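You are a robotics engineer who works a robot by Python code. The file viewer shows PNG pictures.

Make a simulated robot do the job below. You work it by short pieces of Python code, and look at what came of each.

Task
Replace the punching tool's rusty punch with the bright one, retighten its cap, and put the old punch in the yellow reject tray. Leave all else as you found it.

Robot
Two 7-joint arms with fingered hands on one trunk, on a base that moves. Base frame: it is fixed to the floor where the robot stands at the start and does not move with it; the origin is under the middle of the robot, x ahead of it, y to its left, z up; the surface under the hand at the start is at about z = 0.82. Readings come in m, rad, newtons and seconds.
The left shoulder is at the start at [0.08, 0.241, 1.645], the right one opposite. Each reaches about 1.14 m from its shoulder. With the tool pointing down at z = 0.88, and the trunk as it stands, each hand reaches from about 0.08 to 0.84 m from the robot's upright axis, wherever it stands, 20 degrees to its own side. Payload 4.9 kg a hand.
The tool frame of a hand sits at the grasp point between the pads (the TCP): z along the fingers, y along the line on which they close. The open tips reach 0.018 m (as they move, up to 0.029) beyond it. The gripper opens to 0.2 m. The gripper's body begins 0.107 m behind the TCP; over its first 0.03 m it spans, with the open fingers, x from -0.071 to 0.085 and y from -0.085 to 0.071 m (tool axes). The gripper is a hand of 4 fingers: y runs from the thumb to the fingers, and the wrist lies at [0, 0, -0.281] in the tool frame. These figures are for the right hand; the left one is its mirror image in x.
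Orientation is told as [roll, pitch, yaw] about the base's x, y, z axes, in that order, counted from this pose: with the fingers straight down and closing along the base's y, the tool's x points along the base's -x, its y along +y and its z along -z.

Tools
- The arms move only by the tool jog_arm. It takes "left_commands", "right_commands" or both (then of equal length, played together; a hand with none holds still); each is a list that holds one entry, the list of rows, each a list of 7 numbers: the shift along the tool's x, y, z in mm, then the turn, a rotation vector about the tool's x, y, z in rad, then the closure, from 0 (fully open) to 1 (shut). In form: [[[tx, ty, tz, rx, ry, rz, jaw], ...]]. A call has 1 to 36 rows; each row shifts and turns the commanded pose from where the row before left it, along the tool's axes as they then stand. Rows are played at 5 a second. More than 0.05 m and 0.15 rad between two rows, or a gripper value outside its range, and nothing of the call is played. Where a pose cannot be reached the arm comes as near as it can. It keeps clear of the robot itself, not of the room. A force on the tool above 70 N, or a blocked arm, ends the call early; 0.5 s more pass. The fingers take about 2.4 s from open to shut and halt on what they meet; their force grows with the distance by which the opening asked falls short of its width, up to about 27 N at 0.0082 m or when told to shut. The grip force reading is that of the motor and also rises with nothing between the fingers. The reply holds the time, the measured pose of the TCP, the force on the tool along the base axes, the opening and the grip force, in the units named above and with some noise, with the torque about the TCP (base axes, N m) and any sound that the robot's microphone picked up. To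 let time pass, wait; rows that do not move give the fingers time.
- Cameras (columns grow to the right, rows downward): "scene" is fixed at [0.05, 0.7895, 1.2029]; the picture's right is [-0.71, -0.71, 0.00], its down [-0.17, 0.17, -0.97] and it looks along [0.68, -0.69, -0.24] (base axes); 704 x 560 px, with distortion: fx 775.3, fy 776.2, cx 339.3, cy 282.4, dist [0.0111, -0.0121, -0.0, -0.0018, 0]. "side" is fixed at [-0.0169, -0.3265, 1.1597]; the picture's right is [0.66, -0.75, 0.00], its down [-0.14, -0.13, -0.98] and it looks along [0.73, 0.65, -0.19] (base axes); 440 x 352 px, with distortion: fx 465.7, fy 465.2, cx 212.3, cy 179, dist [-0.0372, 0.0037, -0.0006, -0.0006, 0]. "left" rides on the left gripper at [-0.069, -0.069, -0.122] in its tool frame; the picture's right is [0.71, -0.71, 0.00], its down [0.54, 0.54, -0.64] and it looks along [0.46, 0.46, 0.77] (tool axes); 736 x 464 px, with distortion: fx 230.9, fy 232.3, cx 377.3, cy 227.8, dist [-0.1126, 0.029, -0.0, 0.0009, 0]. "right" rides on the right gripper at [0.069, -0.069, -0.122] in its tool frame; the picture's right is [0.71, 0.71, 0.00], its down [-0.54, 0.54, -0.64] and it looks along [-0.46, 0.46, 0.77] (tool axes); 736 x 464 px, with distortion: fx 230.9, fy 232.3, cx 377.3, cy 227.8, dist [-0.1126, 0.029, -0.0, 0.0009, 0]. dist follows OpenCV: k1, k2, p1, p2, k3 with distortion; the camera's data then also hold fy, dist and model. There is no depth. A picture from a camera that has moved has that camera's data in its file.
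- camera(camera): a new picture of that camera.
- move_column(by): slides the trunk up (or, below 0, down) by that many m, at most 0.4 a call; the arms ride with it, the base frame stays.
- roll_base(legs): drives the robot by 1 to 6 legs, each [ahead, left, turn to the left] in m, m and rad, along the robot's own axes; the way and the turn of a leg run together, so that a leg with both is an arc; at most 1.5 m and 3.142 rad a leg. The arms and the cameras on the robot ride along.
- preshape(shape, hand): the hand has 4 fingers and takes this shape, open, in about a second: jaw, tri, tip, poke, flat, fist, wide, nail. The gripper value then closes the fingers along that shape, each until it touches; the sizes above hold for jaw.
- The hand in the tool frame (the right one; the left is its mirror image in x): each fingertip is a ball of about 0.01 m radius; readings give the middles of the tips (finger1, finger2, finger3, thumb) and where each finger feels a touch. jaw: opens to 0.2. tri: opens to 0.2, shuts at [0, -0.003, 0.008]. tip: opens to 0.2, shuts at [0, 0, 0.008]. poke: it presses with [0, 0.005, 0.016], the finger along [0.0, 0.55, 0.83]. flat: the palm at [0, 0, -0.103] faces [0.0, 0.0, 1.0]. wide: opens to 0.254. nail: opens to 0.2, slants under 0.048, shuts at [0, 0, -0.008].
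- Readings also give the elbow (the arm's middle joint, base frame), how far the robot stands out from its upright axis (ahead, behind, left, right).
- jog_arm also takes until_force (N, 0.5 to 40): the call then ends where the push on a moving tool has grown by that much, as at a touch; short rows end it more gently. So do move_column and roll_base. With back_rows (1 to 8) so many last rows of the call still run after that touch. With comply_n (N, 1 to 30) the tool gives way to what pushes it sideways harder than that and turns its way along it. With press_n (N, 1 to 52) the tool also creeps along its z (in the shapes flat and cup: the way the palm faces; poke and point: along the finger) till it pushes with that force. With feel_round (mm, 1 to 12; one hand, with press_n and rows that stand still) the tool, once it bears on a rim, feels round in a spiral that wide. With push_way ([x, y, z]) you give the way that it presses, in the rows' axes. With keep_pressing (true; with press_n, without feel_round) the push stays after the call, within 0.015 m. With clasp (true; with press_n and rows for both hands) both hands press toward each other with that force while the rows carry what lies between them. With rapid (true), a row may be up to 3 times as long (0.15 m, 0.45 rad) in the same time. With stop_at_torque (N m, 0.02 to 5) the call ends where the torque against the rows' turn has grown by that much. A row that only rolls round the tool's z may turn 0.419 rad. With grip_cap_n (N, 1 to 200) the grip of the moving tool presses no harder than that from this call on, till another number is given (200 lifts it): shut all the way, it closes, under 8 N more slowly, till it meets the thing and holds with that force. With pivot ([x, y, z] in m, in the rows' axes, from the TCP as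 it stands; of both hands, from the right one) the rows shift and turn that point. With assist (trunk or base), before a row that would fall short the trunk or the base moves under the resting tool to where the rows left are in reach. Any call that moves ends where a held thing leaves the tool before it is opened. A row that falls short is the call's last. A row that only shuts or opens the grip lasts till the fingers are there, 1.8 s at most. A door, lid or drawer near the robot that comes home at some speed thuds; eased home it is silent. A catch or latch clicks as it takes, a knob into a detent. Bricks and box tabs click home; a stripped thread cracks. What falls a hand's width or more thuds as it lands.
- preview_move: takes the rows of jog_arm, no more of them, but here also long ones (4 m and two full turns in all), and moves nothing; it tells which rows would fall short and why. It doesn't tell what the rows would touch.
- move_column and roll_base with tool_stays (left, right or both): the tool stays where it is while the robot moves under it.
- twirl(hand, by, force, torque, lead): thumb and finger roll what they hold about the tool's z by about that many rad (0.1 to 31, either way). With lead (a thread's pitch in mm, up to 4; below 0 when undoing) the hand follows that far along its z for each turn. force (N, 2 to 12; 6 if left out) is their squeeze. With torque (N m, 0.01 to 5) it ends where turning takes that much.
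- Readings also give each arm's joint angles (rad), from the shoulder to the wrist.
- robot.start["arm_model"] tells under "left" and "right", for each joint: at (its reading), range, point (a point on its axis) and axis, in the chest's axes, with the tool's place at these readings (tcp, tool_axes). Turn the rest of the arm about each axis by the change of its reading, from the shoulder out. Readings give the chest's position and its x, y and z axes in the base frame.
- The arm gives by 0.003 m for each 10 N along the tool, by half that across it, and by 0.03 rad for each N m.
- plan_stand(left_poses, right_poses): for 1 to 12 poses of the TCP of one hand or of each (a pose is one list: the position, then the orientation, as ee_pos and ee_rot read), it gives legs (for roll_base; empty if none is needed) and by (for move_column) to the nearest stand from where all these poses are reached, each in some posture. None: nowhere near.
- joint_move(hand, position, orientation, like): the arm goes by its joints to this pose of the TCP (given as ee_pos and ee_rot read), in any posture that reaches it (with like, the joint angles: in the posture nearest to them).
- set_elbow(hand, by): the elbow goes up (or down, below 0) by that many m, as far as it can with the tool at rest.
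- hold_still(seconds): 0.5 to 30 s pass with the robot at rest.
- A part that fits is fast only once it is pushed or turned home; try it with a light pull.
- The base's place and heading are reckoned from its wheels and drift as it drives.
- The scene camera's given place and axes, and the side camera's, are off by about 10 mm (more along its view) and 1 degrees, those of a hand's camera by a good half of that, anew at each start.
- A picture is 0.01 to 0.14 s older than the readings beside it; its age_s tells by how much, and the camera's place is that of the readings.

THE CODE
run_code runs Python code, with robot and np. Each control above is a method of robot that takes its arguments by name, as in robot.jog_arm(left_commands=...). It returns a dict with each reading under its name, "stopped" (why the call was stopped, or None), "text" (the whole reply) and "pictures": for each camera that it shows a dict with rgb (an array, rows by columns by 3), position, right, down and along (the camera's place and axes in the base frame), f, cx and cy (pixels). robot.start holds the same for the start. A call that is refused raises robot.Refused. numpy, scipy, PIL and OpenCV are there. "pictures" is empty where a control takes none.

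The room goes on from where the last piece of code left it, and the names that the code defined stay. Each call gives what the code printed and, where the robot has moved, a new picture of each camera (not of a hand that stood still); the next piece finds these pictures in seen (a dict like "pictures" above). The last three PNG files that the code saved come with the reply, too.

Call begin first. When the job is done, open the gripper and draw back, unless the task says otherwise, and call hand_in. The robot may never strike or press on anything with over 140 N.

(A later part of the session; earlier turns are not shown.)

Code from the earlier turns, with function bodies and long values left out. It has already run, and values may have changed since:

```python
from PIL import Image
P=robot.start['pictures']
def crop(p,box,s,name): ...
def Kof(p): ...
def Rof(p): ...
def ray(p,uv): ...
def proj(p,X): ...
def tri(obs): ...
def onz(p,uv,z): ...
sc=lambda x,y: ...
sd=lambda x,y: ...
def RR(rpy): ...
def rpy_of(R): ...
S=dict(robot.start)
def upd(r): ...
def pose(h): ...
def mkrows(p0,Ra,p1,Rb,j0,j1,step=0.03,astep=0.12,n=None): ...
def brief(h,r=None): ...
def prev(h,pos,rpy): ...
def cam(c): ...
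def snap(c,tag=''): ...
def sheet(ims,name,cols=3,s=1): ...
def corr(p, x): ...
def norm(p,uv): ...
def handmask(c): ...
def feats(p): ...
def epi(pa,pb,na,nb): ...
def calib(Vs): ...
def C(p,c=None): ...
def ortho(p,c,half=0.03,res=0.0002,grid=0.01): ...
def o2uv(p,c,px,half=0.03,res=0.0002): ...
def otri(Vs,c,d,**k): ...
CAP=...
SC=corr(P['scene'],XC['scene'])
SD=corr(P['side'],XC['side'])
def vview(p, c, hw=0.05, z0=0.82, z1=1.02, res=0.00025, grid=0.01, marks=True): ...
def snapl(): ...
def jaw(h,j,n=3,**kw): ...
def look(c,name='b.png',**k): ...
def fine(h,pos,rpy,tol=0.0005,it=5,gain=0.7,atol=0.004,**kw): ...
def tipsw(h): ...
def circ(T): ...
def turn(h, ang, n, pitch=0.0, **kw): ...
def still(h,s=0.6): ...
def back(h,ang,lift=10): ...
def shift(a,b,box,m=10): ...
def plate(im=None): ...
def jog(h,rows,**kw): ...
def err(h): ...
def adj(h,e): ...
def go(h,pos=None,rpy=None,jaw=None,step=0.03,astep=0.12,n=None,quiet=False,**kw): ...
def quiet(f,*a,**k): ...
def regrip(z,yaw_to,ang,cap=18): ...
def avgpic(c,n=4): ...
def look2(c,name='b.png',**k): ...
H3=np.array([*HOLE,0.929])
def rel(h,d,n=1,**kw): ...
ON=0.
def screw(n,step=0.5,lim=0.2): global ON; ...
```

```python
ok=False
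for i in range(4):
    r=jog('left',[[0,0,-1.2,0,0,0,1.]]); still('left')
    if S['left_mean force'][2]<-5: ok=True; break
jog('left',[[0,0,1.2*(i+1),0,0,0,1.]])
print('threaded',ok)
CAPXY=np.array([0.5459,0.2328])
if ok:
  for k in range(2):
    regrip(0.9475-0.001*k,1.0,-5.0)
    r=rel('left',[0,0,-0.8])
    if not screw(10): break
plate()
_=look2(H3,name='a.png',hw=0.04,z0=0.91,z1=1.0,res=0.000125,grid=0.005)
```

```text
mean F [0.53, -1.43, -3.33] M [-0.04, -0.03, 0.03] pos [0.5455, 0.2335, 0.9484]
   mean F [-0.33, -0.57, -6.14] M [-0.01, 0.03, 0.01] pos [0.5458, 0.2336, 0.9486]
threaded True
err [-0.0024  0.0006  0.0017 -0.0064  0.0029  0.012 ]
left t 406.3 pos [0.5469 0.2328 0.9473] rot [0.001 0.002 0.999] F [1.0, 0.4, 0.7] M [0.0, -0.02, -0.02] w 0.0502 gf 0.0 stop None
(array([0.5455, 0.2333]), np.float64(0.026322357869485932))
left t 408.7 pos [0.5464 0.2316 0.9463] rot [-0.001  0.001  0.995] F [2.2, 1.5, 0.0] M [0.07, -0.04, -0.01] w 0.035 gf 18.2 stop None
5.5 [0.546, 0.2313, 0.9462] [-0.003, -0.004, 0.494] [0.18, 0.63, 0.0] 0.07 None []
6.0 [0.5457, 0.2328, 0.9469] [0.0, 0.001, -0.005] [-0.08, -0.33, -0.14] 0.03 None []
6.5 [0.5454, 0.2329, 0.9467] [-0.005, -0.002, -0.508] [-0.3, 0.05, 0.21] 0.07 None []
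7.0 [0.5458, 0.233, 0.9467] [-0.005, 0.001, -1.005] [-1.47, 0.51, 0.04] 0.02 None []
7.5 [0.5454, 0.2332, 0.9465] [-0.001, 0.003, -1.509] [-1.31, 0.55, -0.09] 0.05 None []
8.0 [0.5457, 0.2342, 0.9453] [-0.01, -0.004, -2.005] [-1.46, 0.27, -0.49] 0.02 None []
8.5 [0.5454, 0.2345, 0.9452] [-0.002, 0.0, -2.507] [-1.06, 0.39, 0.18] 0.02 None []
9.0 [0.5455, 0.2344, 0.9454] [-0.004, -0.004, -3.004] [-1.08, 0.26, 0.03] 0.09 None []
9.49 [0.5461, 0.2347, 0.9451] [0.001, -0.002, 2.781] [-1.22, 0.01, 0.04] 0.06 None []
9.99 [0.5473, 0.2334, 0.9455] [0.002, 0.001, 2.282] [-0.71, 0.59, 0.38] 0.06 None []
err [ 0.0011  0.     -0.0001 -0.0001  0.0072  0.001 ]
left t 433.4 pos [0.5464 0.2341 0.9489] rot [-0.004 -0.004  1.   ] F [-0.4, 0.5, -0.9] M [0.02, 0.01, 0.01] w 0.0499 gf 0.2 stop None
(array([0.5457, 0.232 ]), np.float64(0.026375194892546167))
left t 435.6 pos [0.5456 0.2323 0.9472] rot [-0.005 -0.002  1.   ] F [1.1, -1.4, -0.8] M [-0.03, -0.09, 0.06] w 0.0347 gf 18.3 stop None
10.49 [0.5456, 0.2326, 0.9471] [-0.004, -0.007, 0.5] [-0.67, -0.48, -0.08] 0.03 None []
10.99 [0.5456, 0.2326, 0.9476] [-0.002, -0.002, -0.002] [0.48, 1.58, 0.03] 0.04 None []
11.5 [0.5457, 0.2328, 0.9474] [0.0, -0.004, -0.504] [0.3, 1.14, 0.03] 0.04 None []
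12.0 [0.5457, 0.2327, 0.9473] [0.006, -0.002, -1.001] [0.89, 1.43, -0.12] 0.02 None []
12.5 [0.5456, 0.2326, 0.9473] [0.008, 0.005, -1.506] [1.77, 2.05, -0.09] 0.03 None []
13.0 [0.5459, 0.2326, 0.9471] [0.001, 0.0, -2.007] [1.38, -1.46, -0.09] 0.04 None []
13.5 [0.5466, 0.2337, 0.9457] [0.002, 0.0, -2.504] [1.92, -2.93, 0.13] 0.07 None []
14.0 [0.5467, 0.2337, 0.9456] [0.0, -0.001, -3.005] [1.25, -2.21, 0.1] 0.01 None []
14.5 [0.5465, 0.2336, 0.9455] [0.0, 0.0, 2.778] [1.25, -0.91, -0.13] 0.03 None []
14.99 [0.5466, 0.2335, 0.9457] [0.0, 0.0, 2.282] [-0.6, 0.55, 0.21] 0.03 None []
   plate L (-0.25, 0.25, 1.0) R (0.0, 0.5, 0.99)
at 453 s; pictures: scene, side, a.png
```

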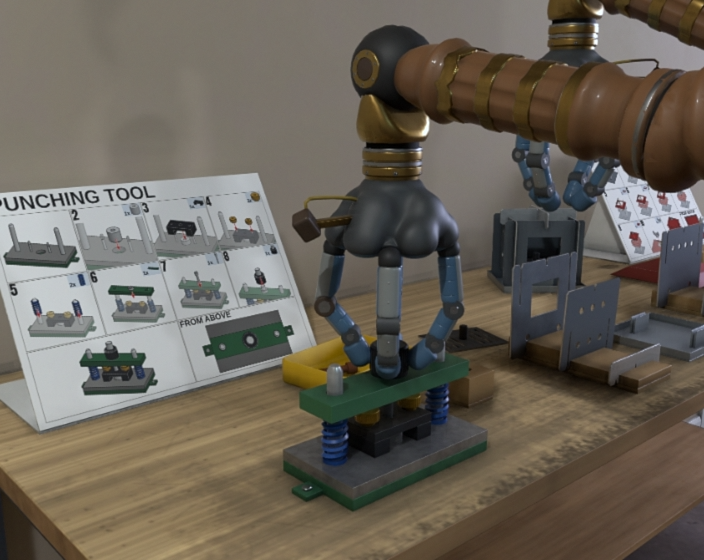

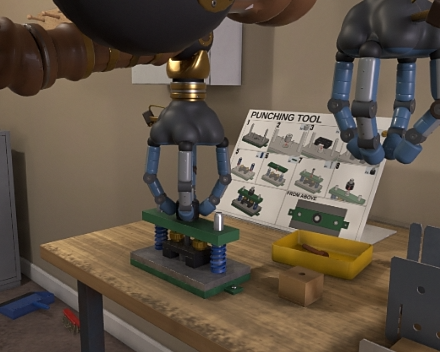

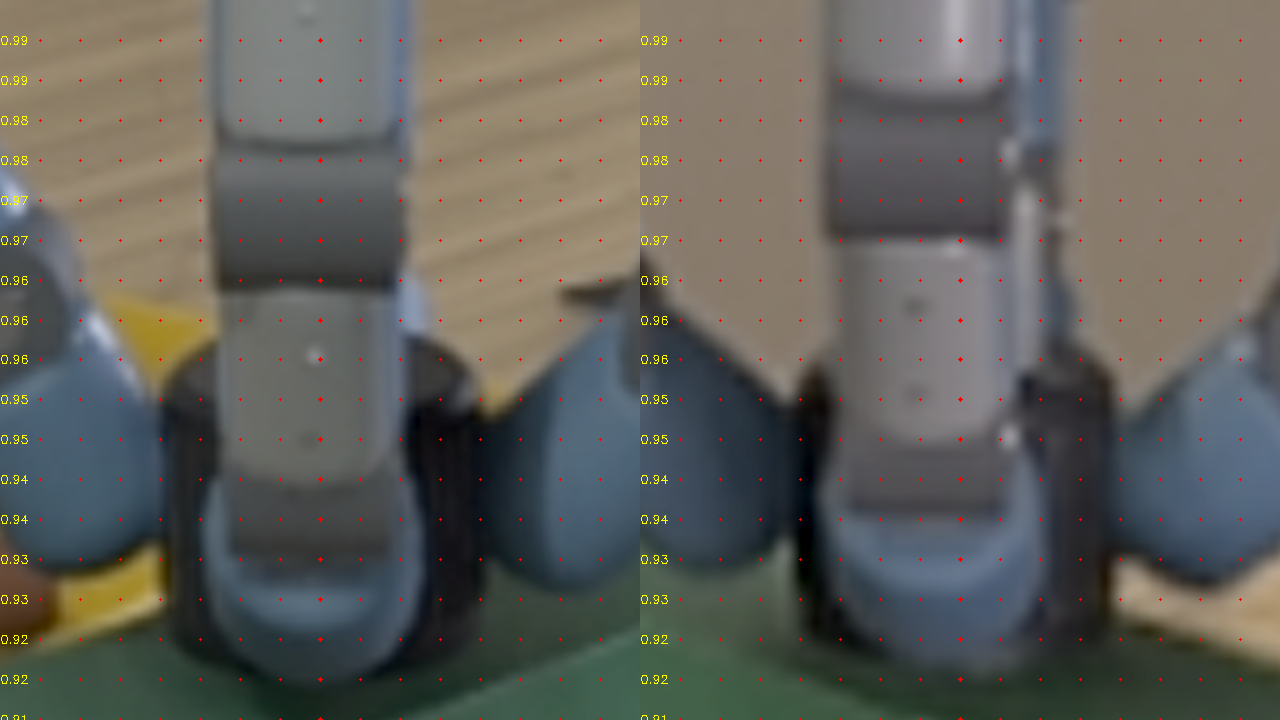

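```python
for n in (10,6):
    regrip(0.946,1.0,-5.0)
    r=rel('left',[0,0,-0.5])
    if not screw(n): break
plate()
_=look2(H3,name='a.png',hw=0.04,z0=0.91,z1=1.0,res=0.000125,grid=0.005)
```

```text
err [-0.0007 -0.0007  0.0037  0.0039 -0.0013 -0.001 ]
left t 459.6 pos [0.5458 0.2344 0.946 ] rot [ 0.001 -0.002  0.997] F [0.5, 0.3, 0.6] M [0.01, 0.01, -0.01] w 0.0509 gf 0.0 stop None
(array([0.5476, 0.2341]), np.float64(0.02647851918744456))
left t 462.6 pos [0.5468 0.2344 0.9451] rot [ 0.003 -0.003  0.995] F [0.1, 0.7, 0.2] M [0.03, 0.05, -0.04] w 0.0377 gf 17.5 stop None
15.49 [0.5468, 0.2348, 0.9455] [0.001, 0.004, 0.5] [-0.38, 0.23, 0.22] 0.04 None []
15.99 [0.5466, 0.2332, 0.9453] [-0.002, 0.0, -0.002] [-0.76, 0.06, -0.2] 0.01 None []
16.49 [0.5465, 0.2337, 0.9452] [-0.001, -0.002, -0.5] [-0.74, -0.89, -0.13] 0.03 None []
16.99 [0.547, 0.2339, 0.9455] [0.001, -0.004, -1.006] [-0.59, -0.45, -0.03] 0.03 None []
17.49 [0.547, 0.2337, 0.9454] [-0.001, -0.003, -1.501] [-0.19, -0.59, -0.03] 0.06 None []
17.99 [0.5469, 0.2338, 0.9455] [-0.001, -0.003, -2.001] [0.28, -0.97, -0.53] 0.02 None []
18.49 [0.5453, 0.2328, 0.9447] [0.003, 0.002, -2.507] [1.14, -2.6, -0.75] 0.02 None []
18.98 [0.5454, 0.2323, 0.9444] [-0.001, 0.003, -3.001] [-0.35, 0.3, -1.67] 0.06 None []
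19.49 [0.5468, 0.2334, 0.9449] [-0.001, -0.001, 2.779] [-0.87, -1.02, -1.53] 0.06 None []
19.98 [0.5453, 0.2342, 0.9447] [-0.003, -0.003, 2.286] [-0.48, -0.9, -1.15] 0.06 None []
err [ 0.0016  0.0005 -0.0005 -0.0038 -0.0023  0.008 ]
left t 486.6 pos [0.5455 0.2338 0.947 ] rot [-0.002  0.003  0.995] F [0.6, 0.5, -0.6] M [0.01, 0.02, -0.01] w 0.0506 gf 0.1 stop None
(array([0.5476, 0.2346]), np.float64(0.026418863786584795))
left t 488.8 pos [0.5458 0.2337 0.9467] rot [-0.005  0.001  0.997] F [0.4, 0.0, 0.8] M [0.02, -0.05, 0.07] w 0.0341 gf 12.7 stop None
20.48 [0.5457, 0.2342, 0.9465] [-0.001, 0.0, 0.492] [-1.06, 0.9, -0.15] 0.08 None []
20.98 [0.5455, 0.2332, 0.9467] [0.0, 0.002, -0.006] [-0.29, 1.37, 0.03] 0.06 None []
21.48 [0.5454, 0.2333, 0.9464] [-0.001, 0.0, -0.511] [1.75, 2.51, -0.17] 0.04 None []
21.98 [0.5455, 0.2335, 0.9464] [0.0, -0.002, -1.006] [1.95, 1.52, -0.15] 0.04 None []
22.48 [0.546, 0.2334, 0.9462] [0.002, 0.002, -1.503] [1.89, 1.36, -0.01] -0.02 None []
22.98 [0.5469, 0.2334, 0.9469] [0.006, 0.001, -2.001] [3.54, -0.28, 0.24] 0.03 None []
   plate L (0.75, 0.0, 1.0) R (0.75, 0.0, 0.99)
at 499 s; pictures: scene, left, side, a.png
```

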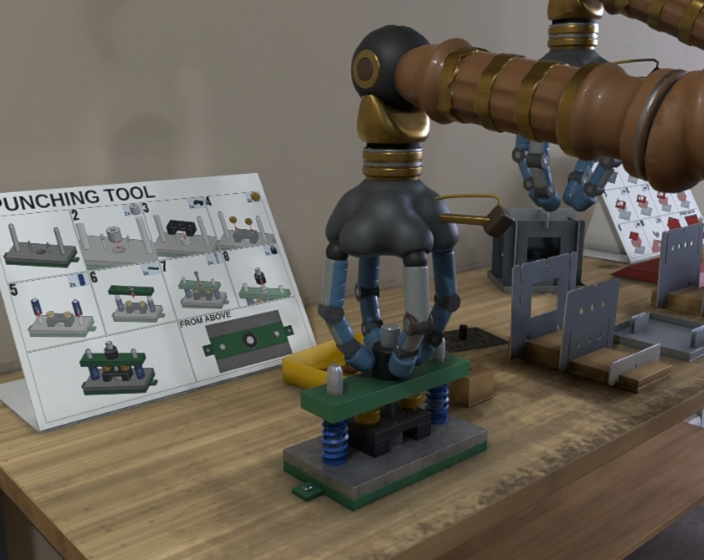

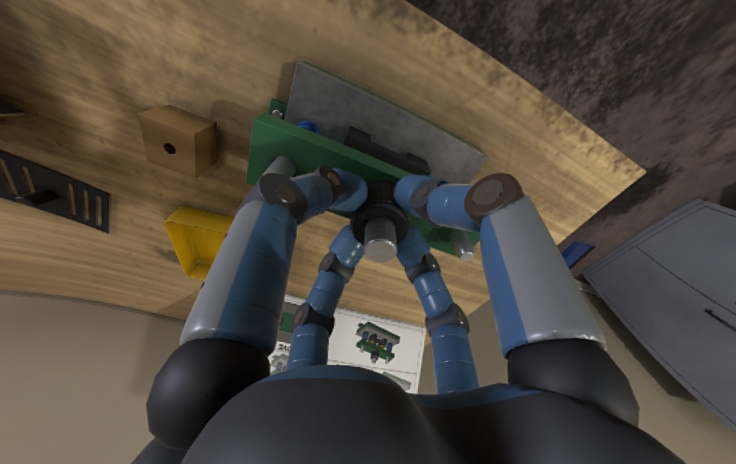

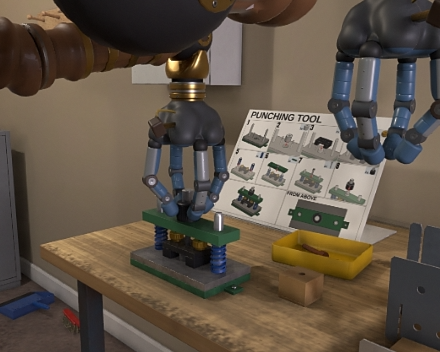

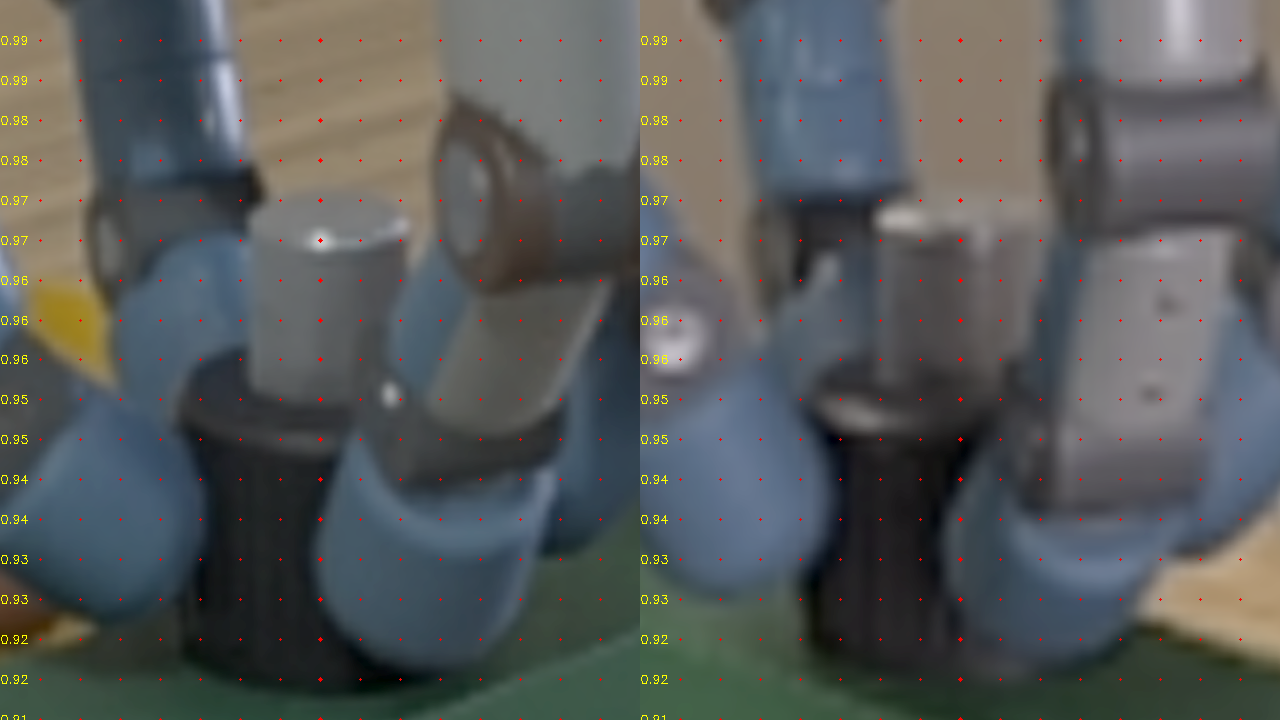

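```python
regrip(0.946,0.5,-2.5,cap=200)
def tighten(step,n,lim):
    global ON
    for i in range(n):
        y0=S['left_joint angles'][6]
        r=quiet(turn,'left',step,2,pitch=1.5); m=r['left_moment'][2]; r2=quiet(still,'left',0.5); ON+=y0-S['left_joint angles'][6]
        print(round(ON,2),r['left_ee_pos'],r['left_ee_rot'],S['left_mean force'],m,r2['left_moment'][2],r['left_grip_force'],r['stopped'],[l for l in r['text'].split('\n') if 'sound' in l or 'hear' in l])
        if r['stopped'] or max(m,r2['left_moment'][2])>lim: return True
    return False
if screw(5,step=0.3,lim=0.15): tighten(0.08,20,0.2)
```

```text
err [-0.001   0.0006  0.0016  0.0018  0.001  -0.001 ]
left t 504.1 pos [0.5455 0.2314 0.9463] rot [0.001 0.001 0.493] F [-0.4, -0.7, -0.5] M [0.02, -0.01, 0.0] w 0.05 gf 0.2 stop None
(array([0.546 , 0.2316]), np.float64(0.026509449299851835))
23.28 [0.5457, 0.2314, 0.9458] [-0.002, -0.001, 0.195] [0.21, -0.86, -0.1] 0.05 None []
23.58 [0.5474, 0.2313, 0.9462] [-0.003, 0.002, -0.105] [-0.72, -0.16, -3.41] 0.01 None []
23.88 [0.5468, 0.2326, 0.9465] [0.001, -0.002, -0.406] [-0.84, 0.07, -3.16] 0.09 None []
24.18 [0.5465, 0.2329, 0.9465] [-0.003, 0.0, -0.707] [-0.61, 0.05, -3.4] 0.09 None []
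24.48 [0.5458, 0.2339, 0.9457] [0.001, 0.001, -1.008] [-0.41, -0.82, -3.22] 0.0 None []
24.56 [0.5459, 0.2337, 0.9457] [-0.002, 0.001, -1.077] [0.56, 0.53, -3.4] 0.05 0.03 27.0 None []
24.64 [0.5469, 0.2326, 0.9465] [-0.004, 0.003, -1.168] [-0.65, 0.11, -3.96] 0.04 0.07 26.9 None []
24.71 [0.5467, 0.233, 0.9463] [-0.002, -0.001, -1.239] [-0.89, 0.14, -3.14] 0.04 0.05 26.6 None []
24.79 [0.547, 0.2329, 0.9465] [-0.004, 0.001, -1.322] [-1.23, -0.55, -3.3] 0.17 0.11 27.0 None []
24.87 [0.5464, 0.2337, 0.946] [-0.002, 0.0, -1.401] [-2.2, -0.19, -3.3] 0.2 0.19 27.5 None []
24.94 [0.5462, 0.2335, 0.946] [-0.001, 0.005, -1.477] [0.27, 1.26, -3.4] 0.26 0.26 27.1 None []
at 523 s; pictures: scene, left, side
```

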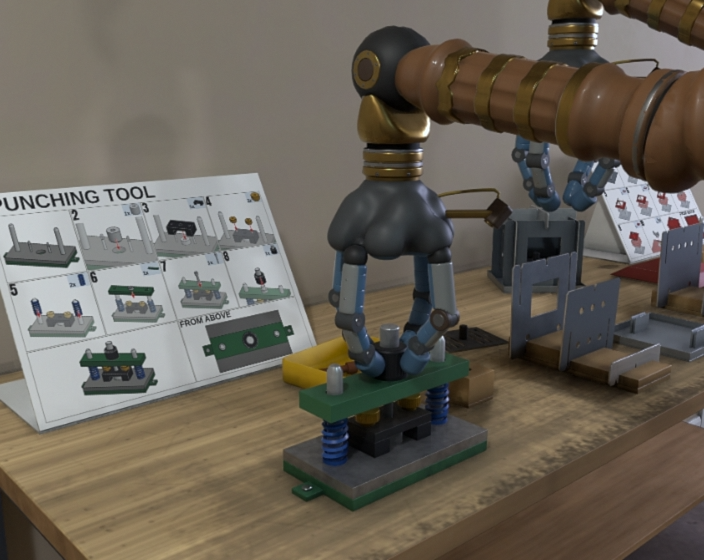

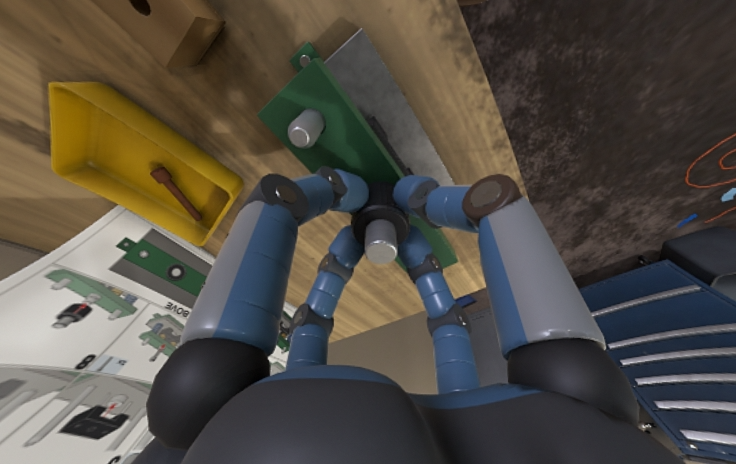

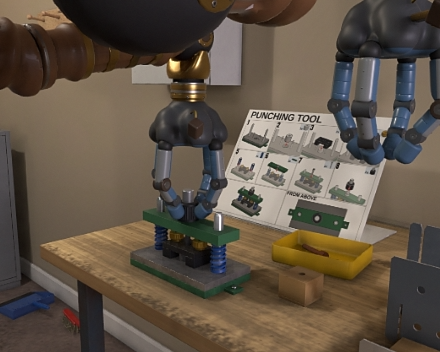

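```python
rel('left',[0,0,-0.8])
tighten(0.04,16,0.55); plate(); print(S['left_fingertips'])
```

```text
left t 522.9 pos [0.5463 0.2335 0.9458] rot [-0.001  0.005 -1.477] F [-1.4, 0.3, 0.2] M [0.0, 0.03, 0.28] w 0.0343 gf 27.1 stop None
24.98 [0.5463, 0.2336, 0.9459] [-0.002, -0.002, -1.514] [-1.35, -0.25, -0.32] 0.31 0.31 26.9 None []
25.02 [0.5462, 0.2335, 0.9459] [0.0, 0.003, -1.551] [0.29, 1.11, -0.71] 0.3 0.36 26.9 None []
25.06 [0.546, 0.2333, 0.9461] [0.003, -0.002, -1.591] [1.24, 1.7, -0.48] 0.31 0.37 27.0 None []
25.1 [0.546, 0.2313, 0.9454] [-0.001, 0.001, -1.634] [1.41, 1.65, -2.5] 0.32 0.36 26.5 None []
25.14 [0.546, 0.2312, 0.9454] [-0.004, 0.0, -1.674] [1.81, 1.72, -0.71] 0.35 0.35 27.1 None []
25.17 [0.546, 0.231, 0.9453] [-0.003, 0.002, -1.709] [1.82, 1.64, -0.66] 0.49 0.47 26.6 None []
25.21 [0.5458, 0.2308, 0.9454] [0.002, 0.005, -1.745] [1.64, 1.07, -2.93] 0.56 0.61 26.3 None []
   plate L (0.0, -0.75, 1.0) R (0.75, 0.25, 0.99)
[[-0.026, -0.0005, 0.0071], [0.0002, 0.0275, 0.0073], [0.027, -0.0013, 0.0069], [0.0003, -0.0262, 0.0079]]
at 532 s; pictures: scene, left, side
```

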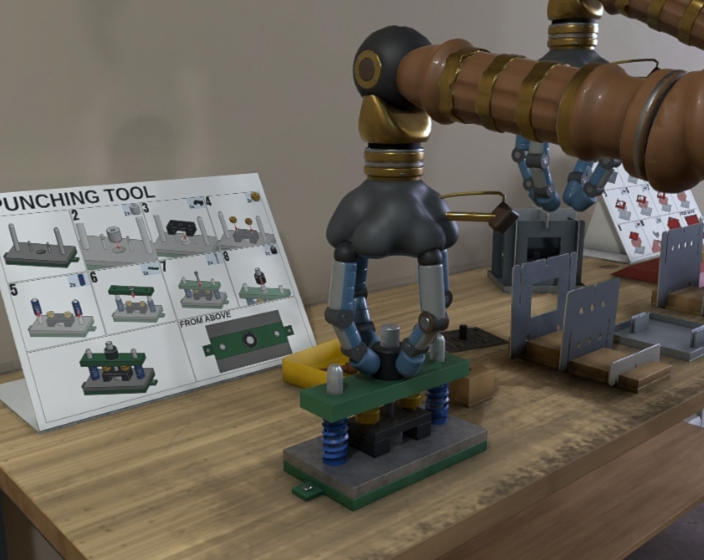

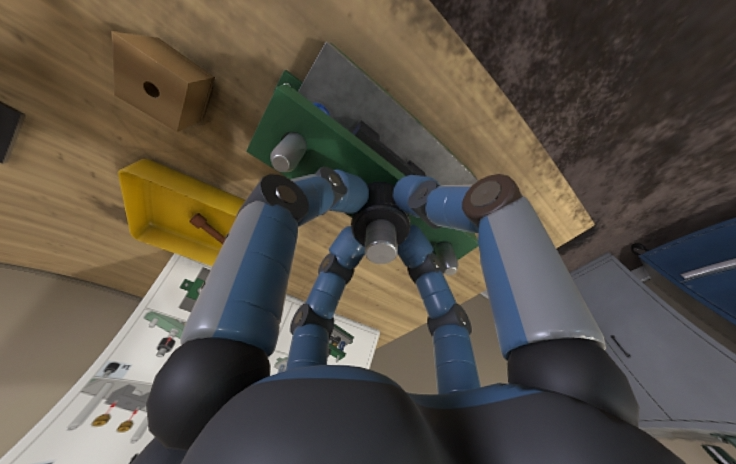

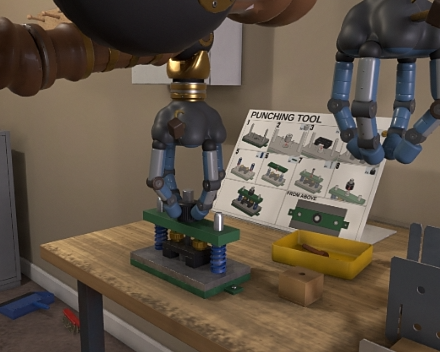

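```python
r=jaw('left',0.75,n=3)
print([l for l in r['text'].split('\n') if 'sound' in l or 'hear' in l])
r=rel('left',[0,0,50],n=8,until_force=5)
r=go('left',[0.546,0.233,1.06],[0,0,-2.4],step=0.02,astep=0.12)
r=jaw('left',0.0,n=3); r=jaw('right',0.0,n=3,grip_cap_n=200)
p=cam('left'); crop(p,(230,70,500,300),4,'c.png')
r=go('left',[0.50,0.50,1.07],[0,0,0],step=0.025,astep=0.14)
a=avgpic('scene'); b=avgpic('side'); plate()
sheet([vview(SC,CAP,z0=0.84,z1=0.99),vview(a,CAP,z0=0.84,z1=0.99),vview(SD,CAP,z0=0.84,z1=0.99),vview(b,CAP,z0=0.84,z1=0.99)],'a.png',4)
d=np.abs(a['rgb'].astype(int)-P['scene']['rgb'].astype(int)).max(2)
Image.fromarray(np.hstack([a['rgb'],np.repeat(np.clip(d*4,0,255).astype(np.uint8)[...,None],3,2)])).save('b.png')
```

```text
left t 533.8 pos [0.5456 0.2311 0.9459] rot [ 0.003  0.004 -1.762] F [-0.8, 0.3, 0.3] M [-0.01, 0.01, 0.0] w 0.0517 gf 0.0 stop None
[[-0.0339, 0.0002, 0.0082], [0.0003, 0.0352, 0.0076], [0.0348, 0.0001, 0.0079], [0.0002, -0.0346, 0.0079]]
[]
left t 536.2 pos [0.546  0.2313 0.9956] rot [ 0.005  0.004 -1.762] F [0.2, 0.8, 0.3] M [-0.01, 0.01, 0.04] w 0.0517 gf 0.1 stop None
left t 537.8 pos [0.546  0.2327 1.0595] rot [ 0.005  0.003 -2.408] F [-0.1, 0.3, 0.0] M [-0.02, -0.05, 0.0] w 0.0517 gf 0.1 stop None
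left t 540.2 pos [0.5459 0.2327 1.0594] rot [ 0.005  0.003 -2.406] F [-0.8, 0.2, -0.3] M [0.03, 0.01, -0.03] w 0.1994 gf 0.1 stop None
[[-0.1091, 0.0001, 0.0077], [0.0006, 0.11, 0.0074], [0.1103, 0.0001, 0.0082], [0.0, -0.1095, 0.008]]
right t 542.8 pos [ 0.5495 -0.1005  1.0799] rot [-0.002 -0.002  0.001] F [0.1, -0.5, 0.0] M [-0.02, 0.01, 0.02] w 0.2 gf 0.0 stop None
[[0.1087, -0.0005, 0.0078], [-0.0003, 0.1102, 0.0081], [-0.1095, 0.0004, 0.0088], [-0.0005, -0.1097, 0.008]]
left t 548.8 pos [0.501  0.5003 1.0718] rot [-0.003  0.002 -0.007] F [-0.9, -0.1, 0.2] M [-0.03, -0.01, 0.0] w 0.1994 gf 0.1 stop None
   plate L (0.5, 0.25, 0.98) R (0.5, 0.25, 0.99)
at 549 s; pictures: scene, right, left, side, c.png, a.png, b.png
```

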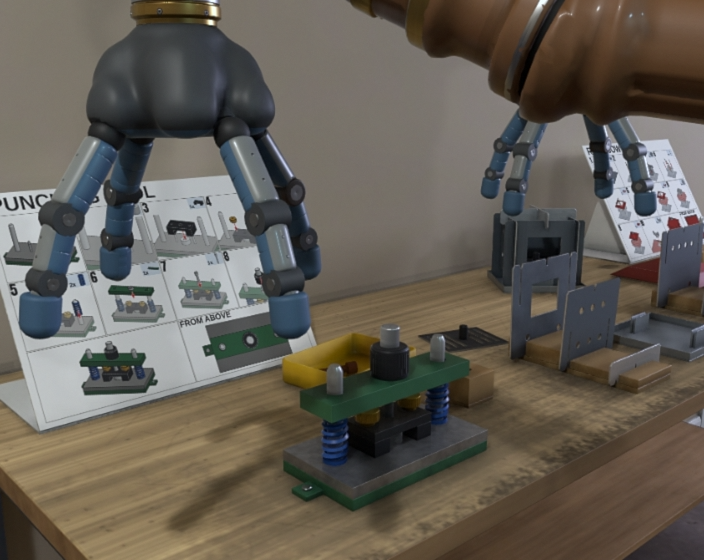

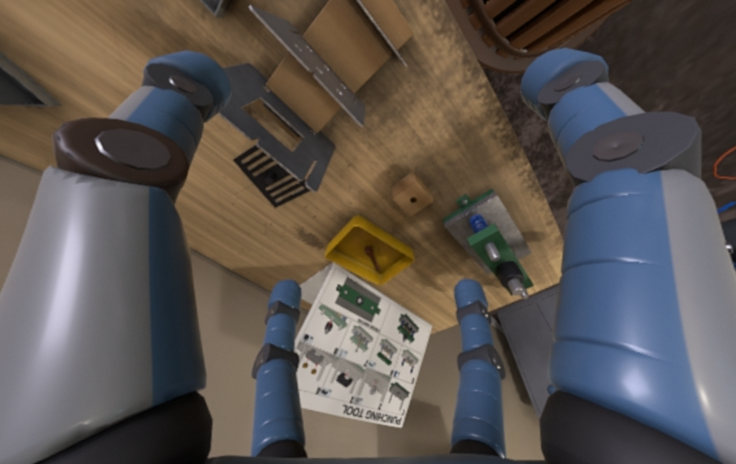

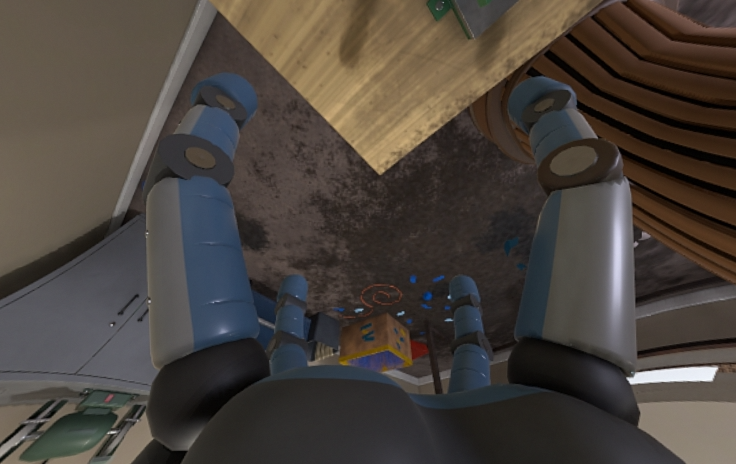

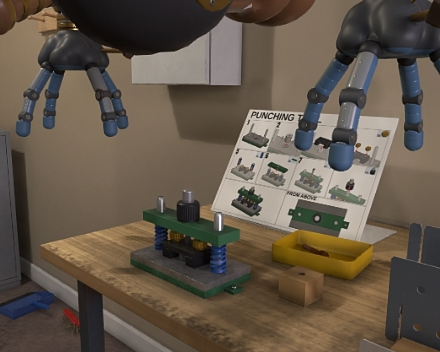

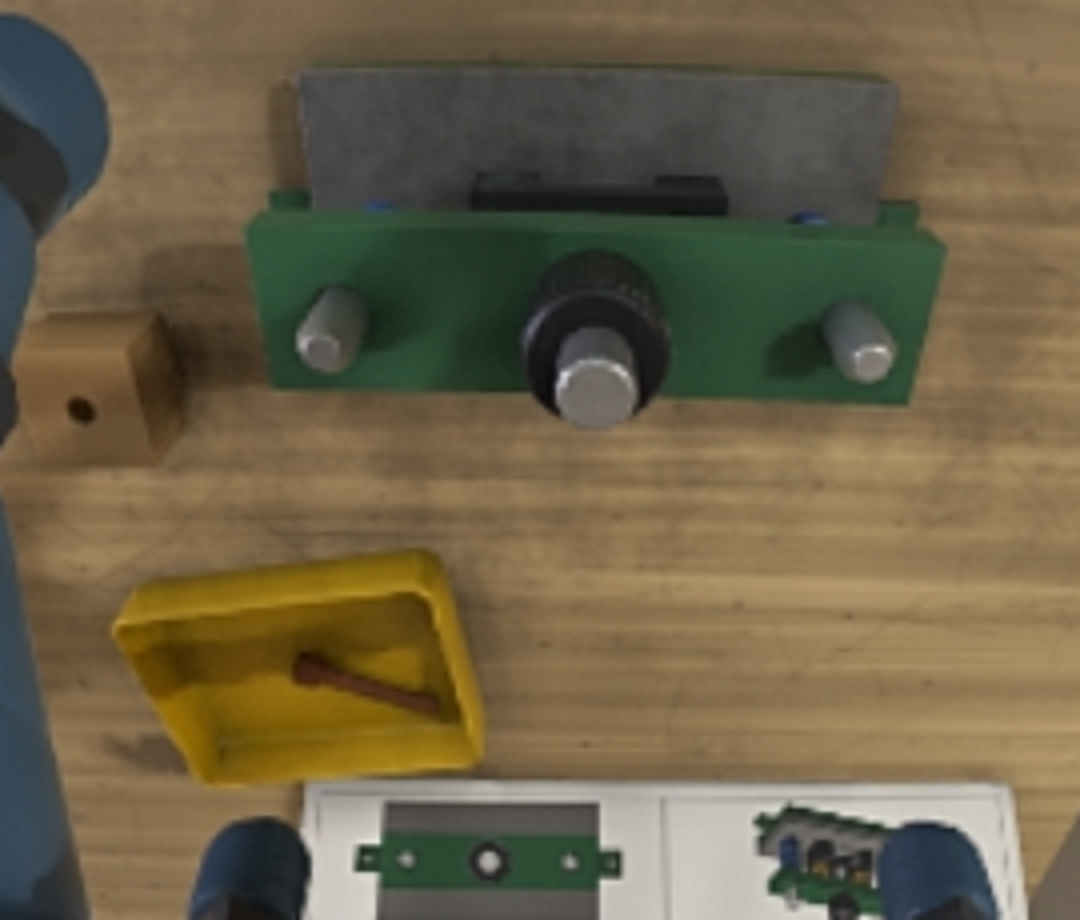

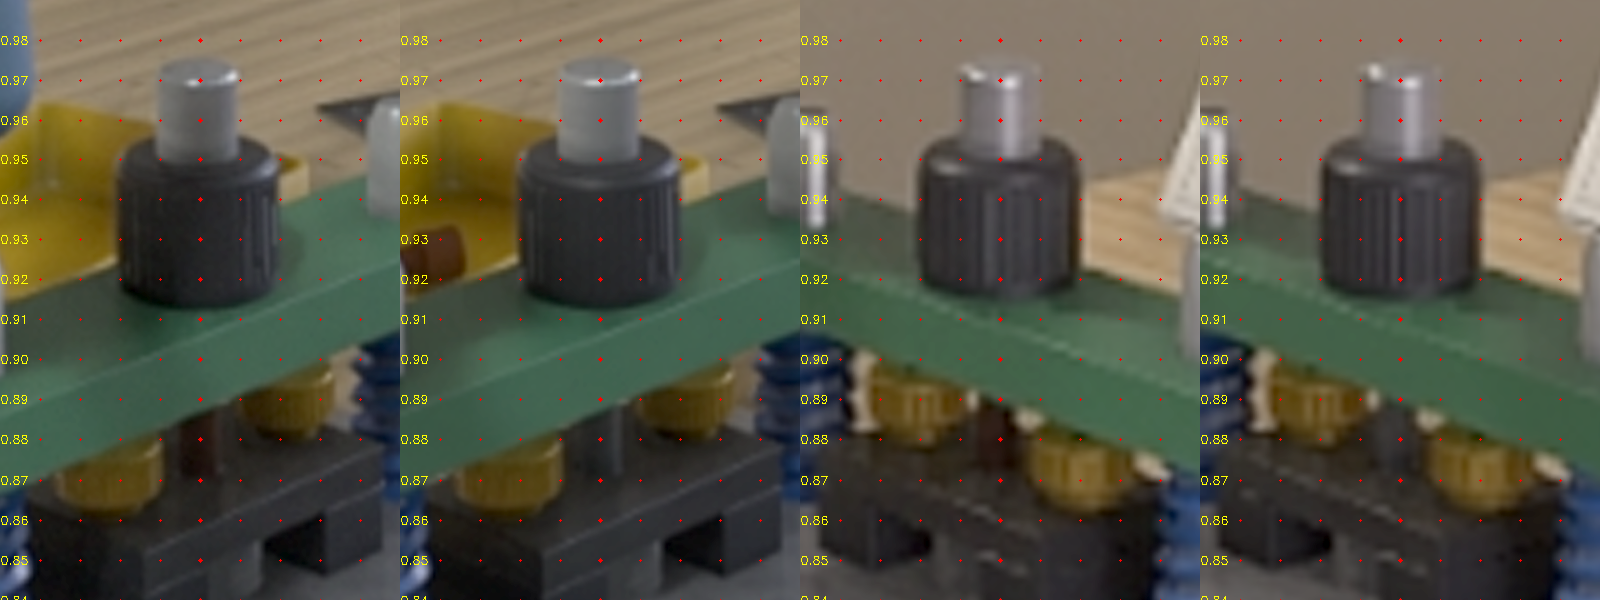

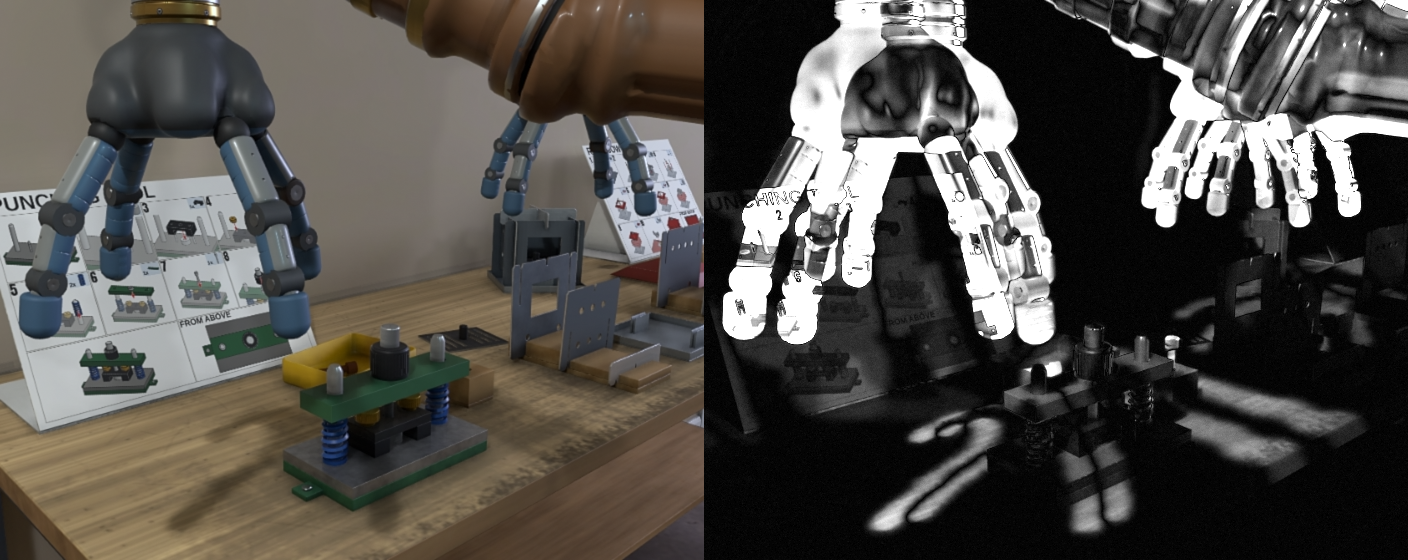

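Request:
hand_in()

```text
Handed in.
```

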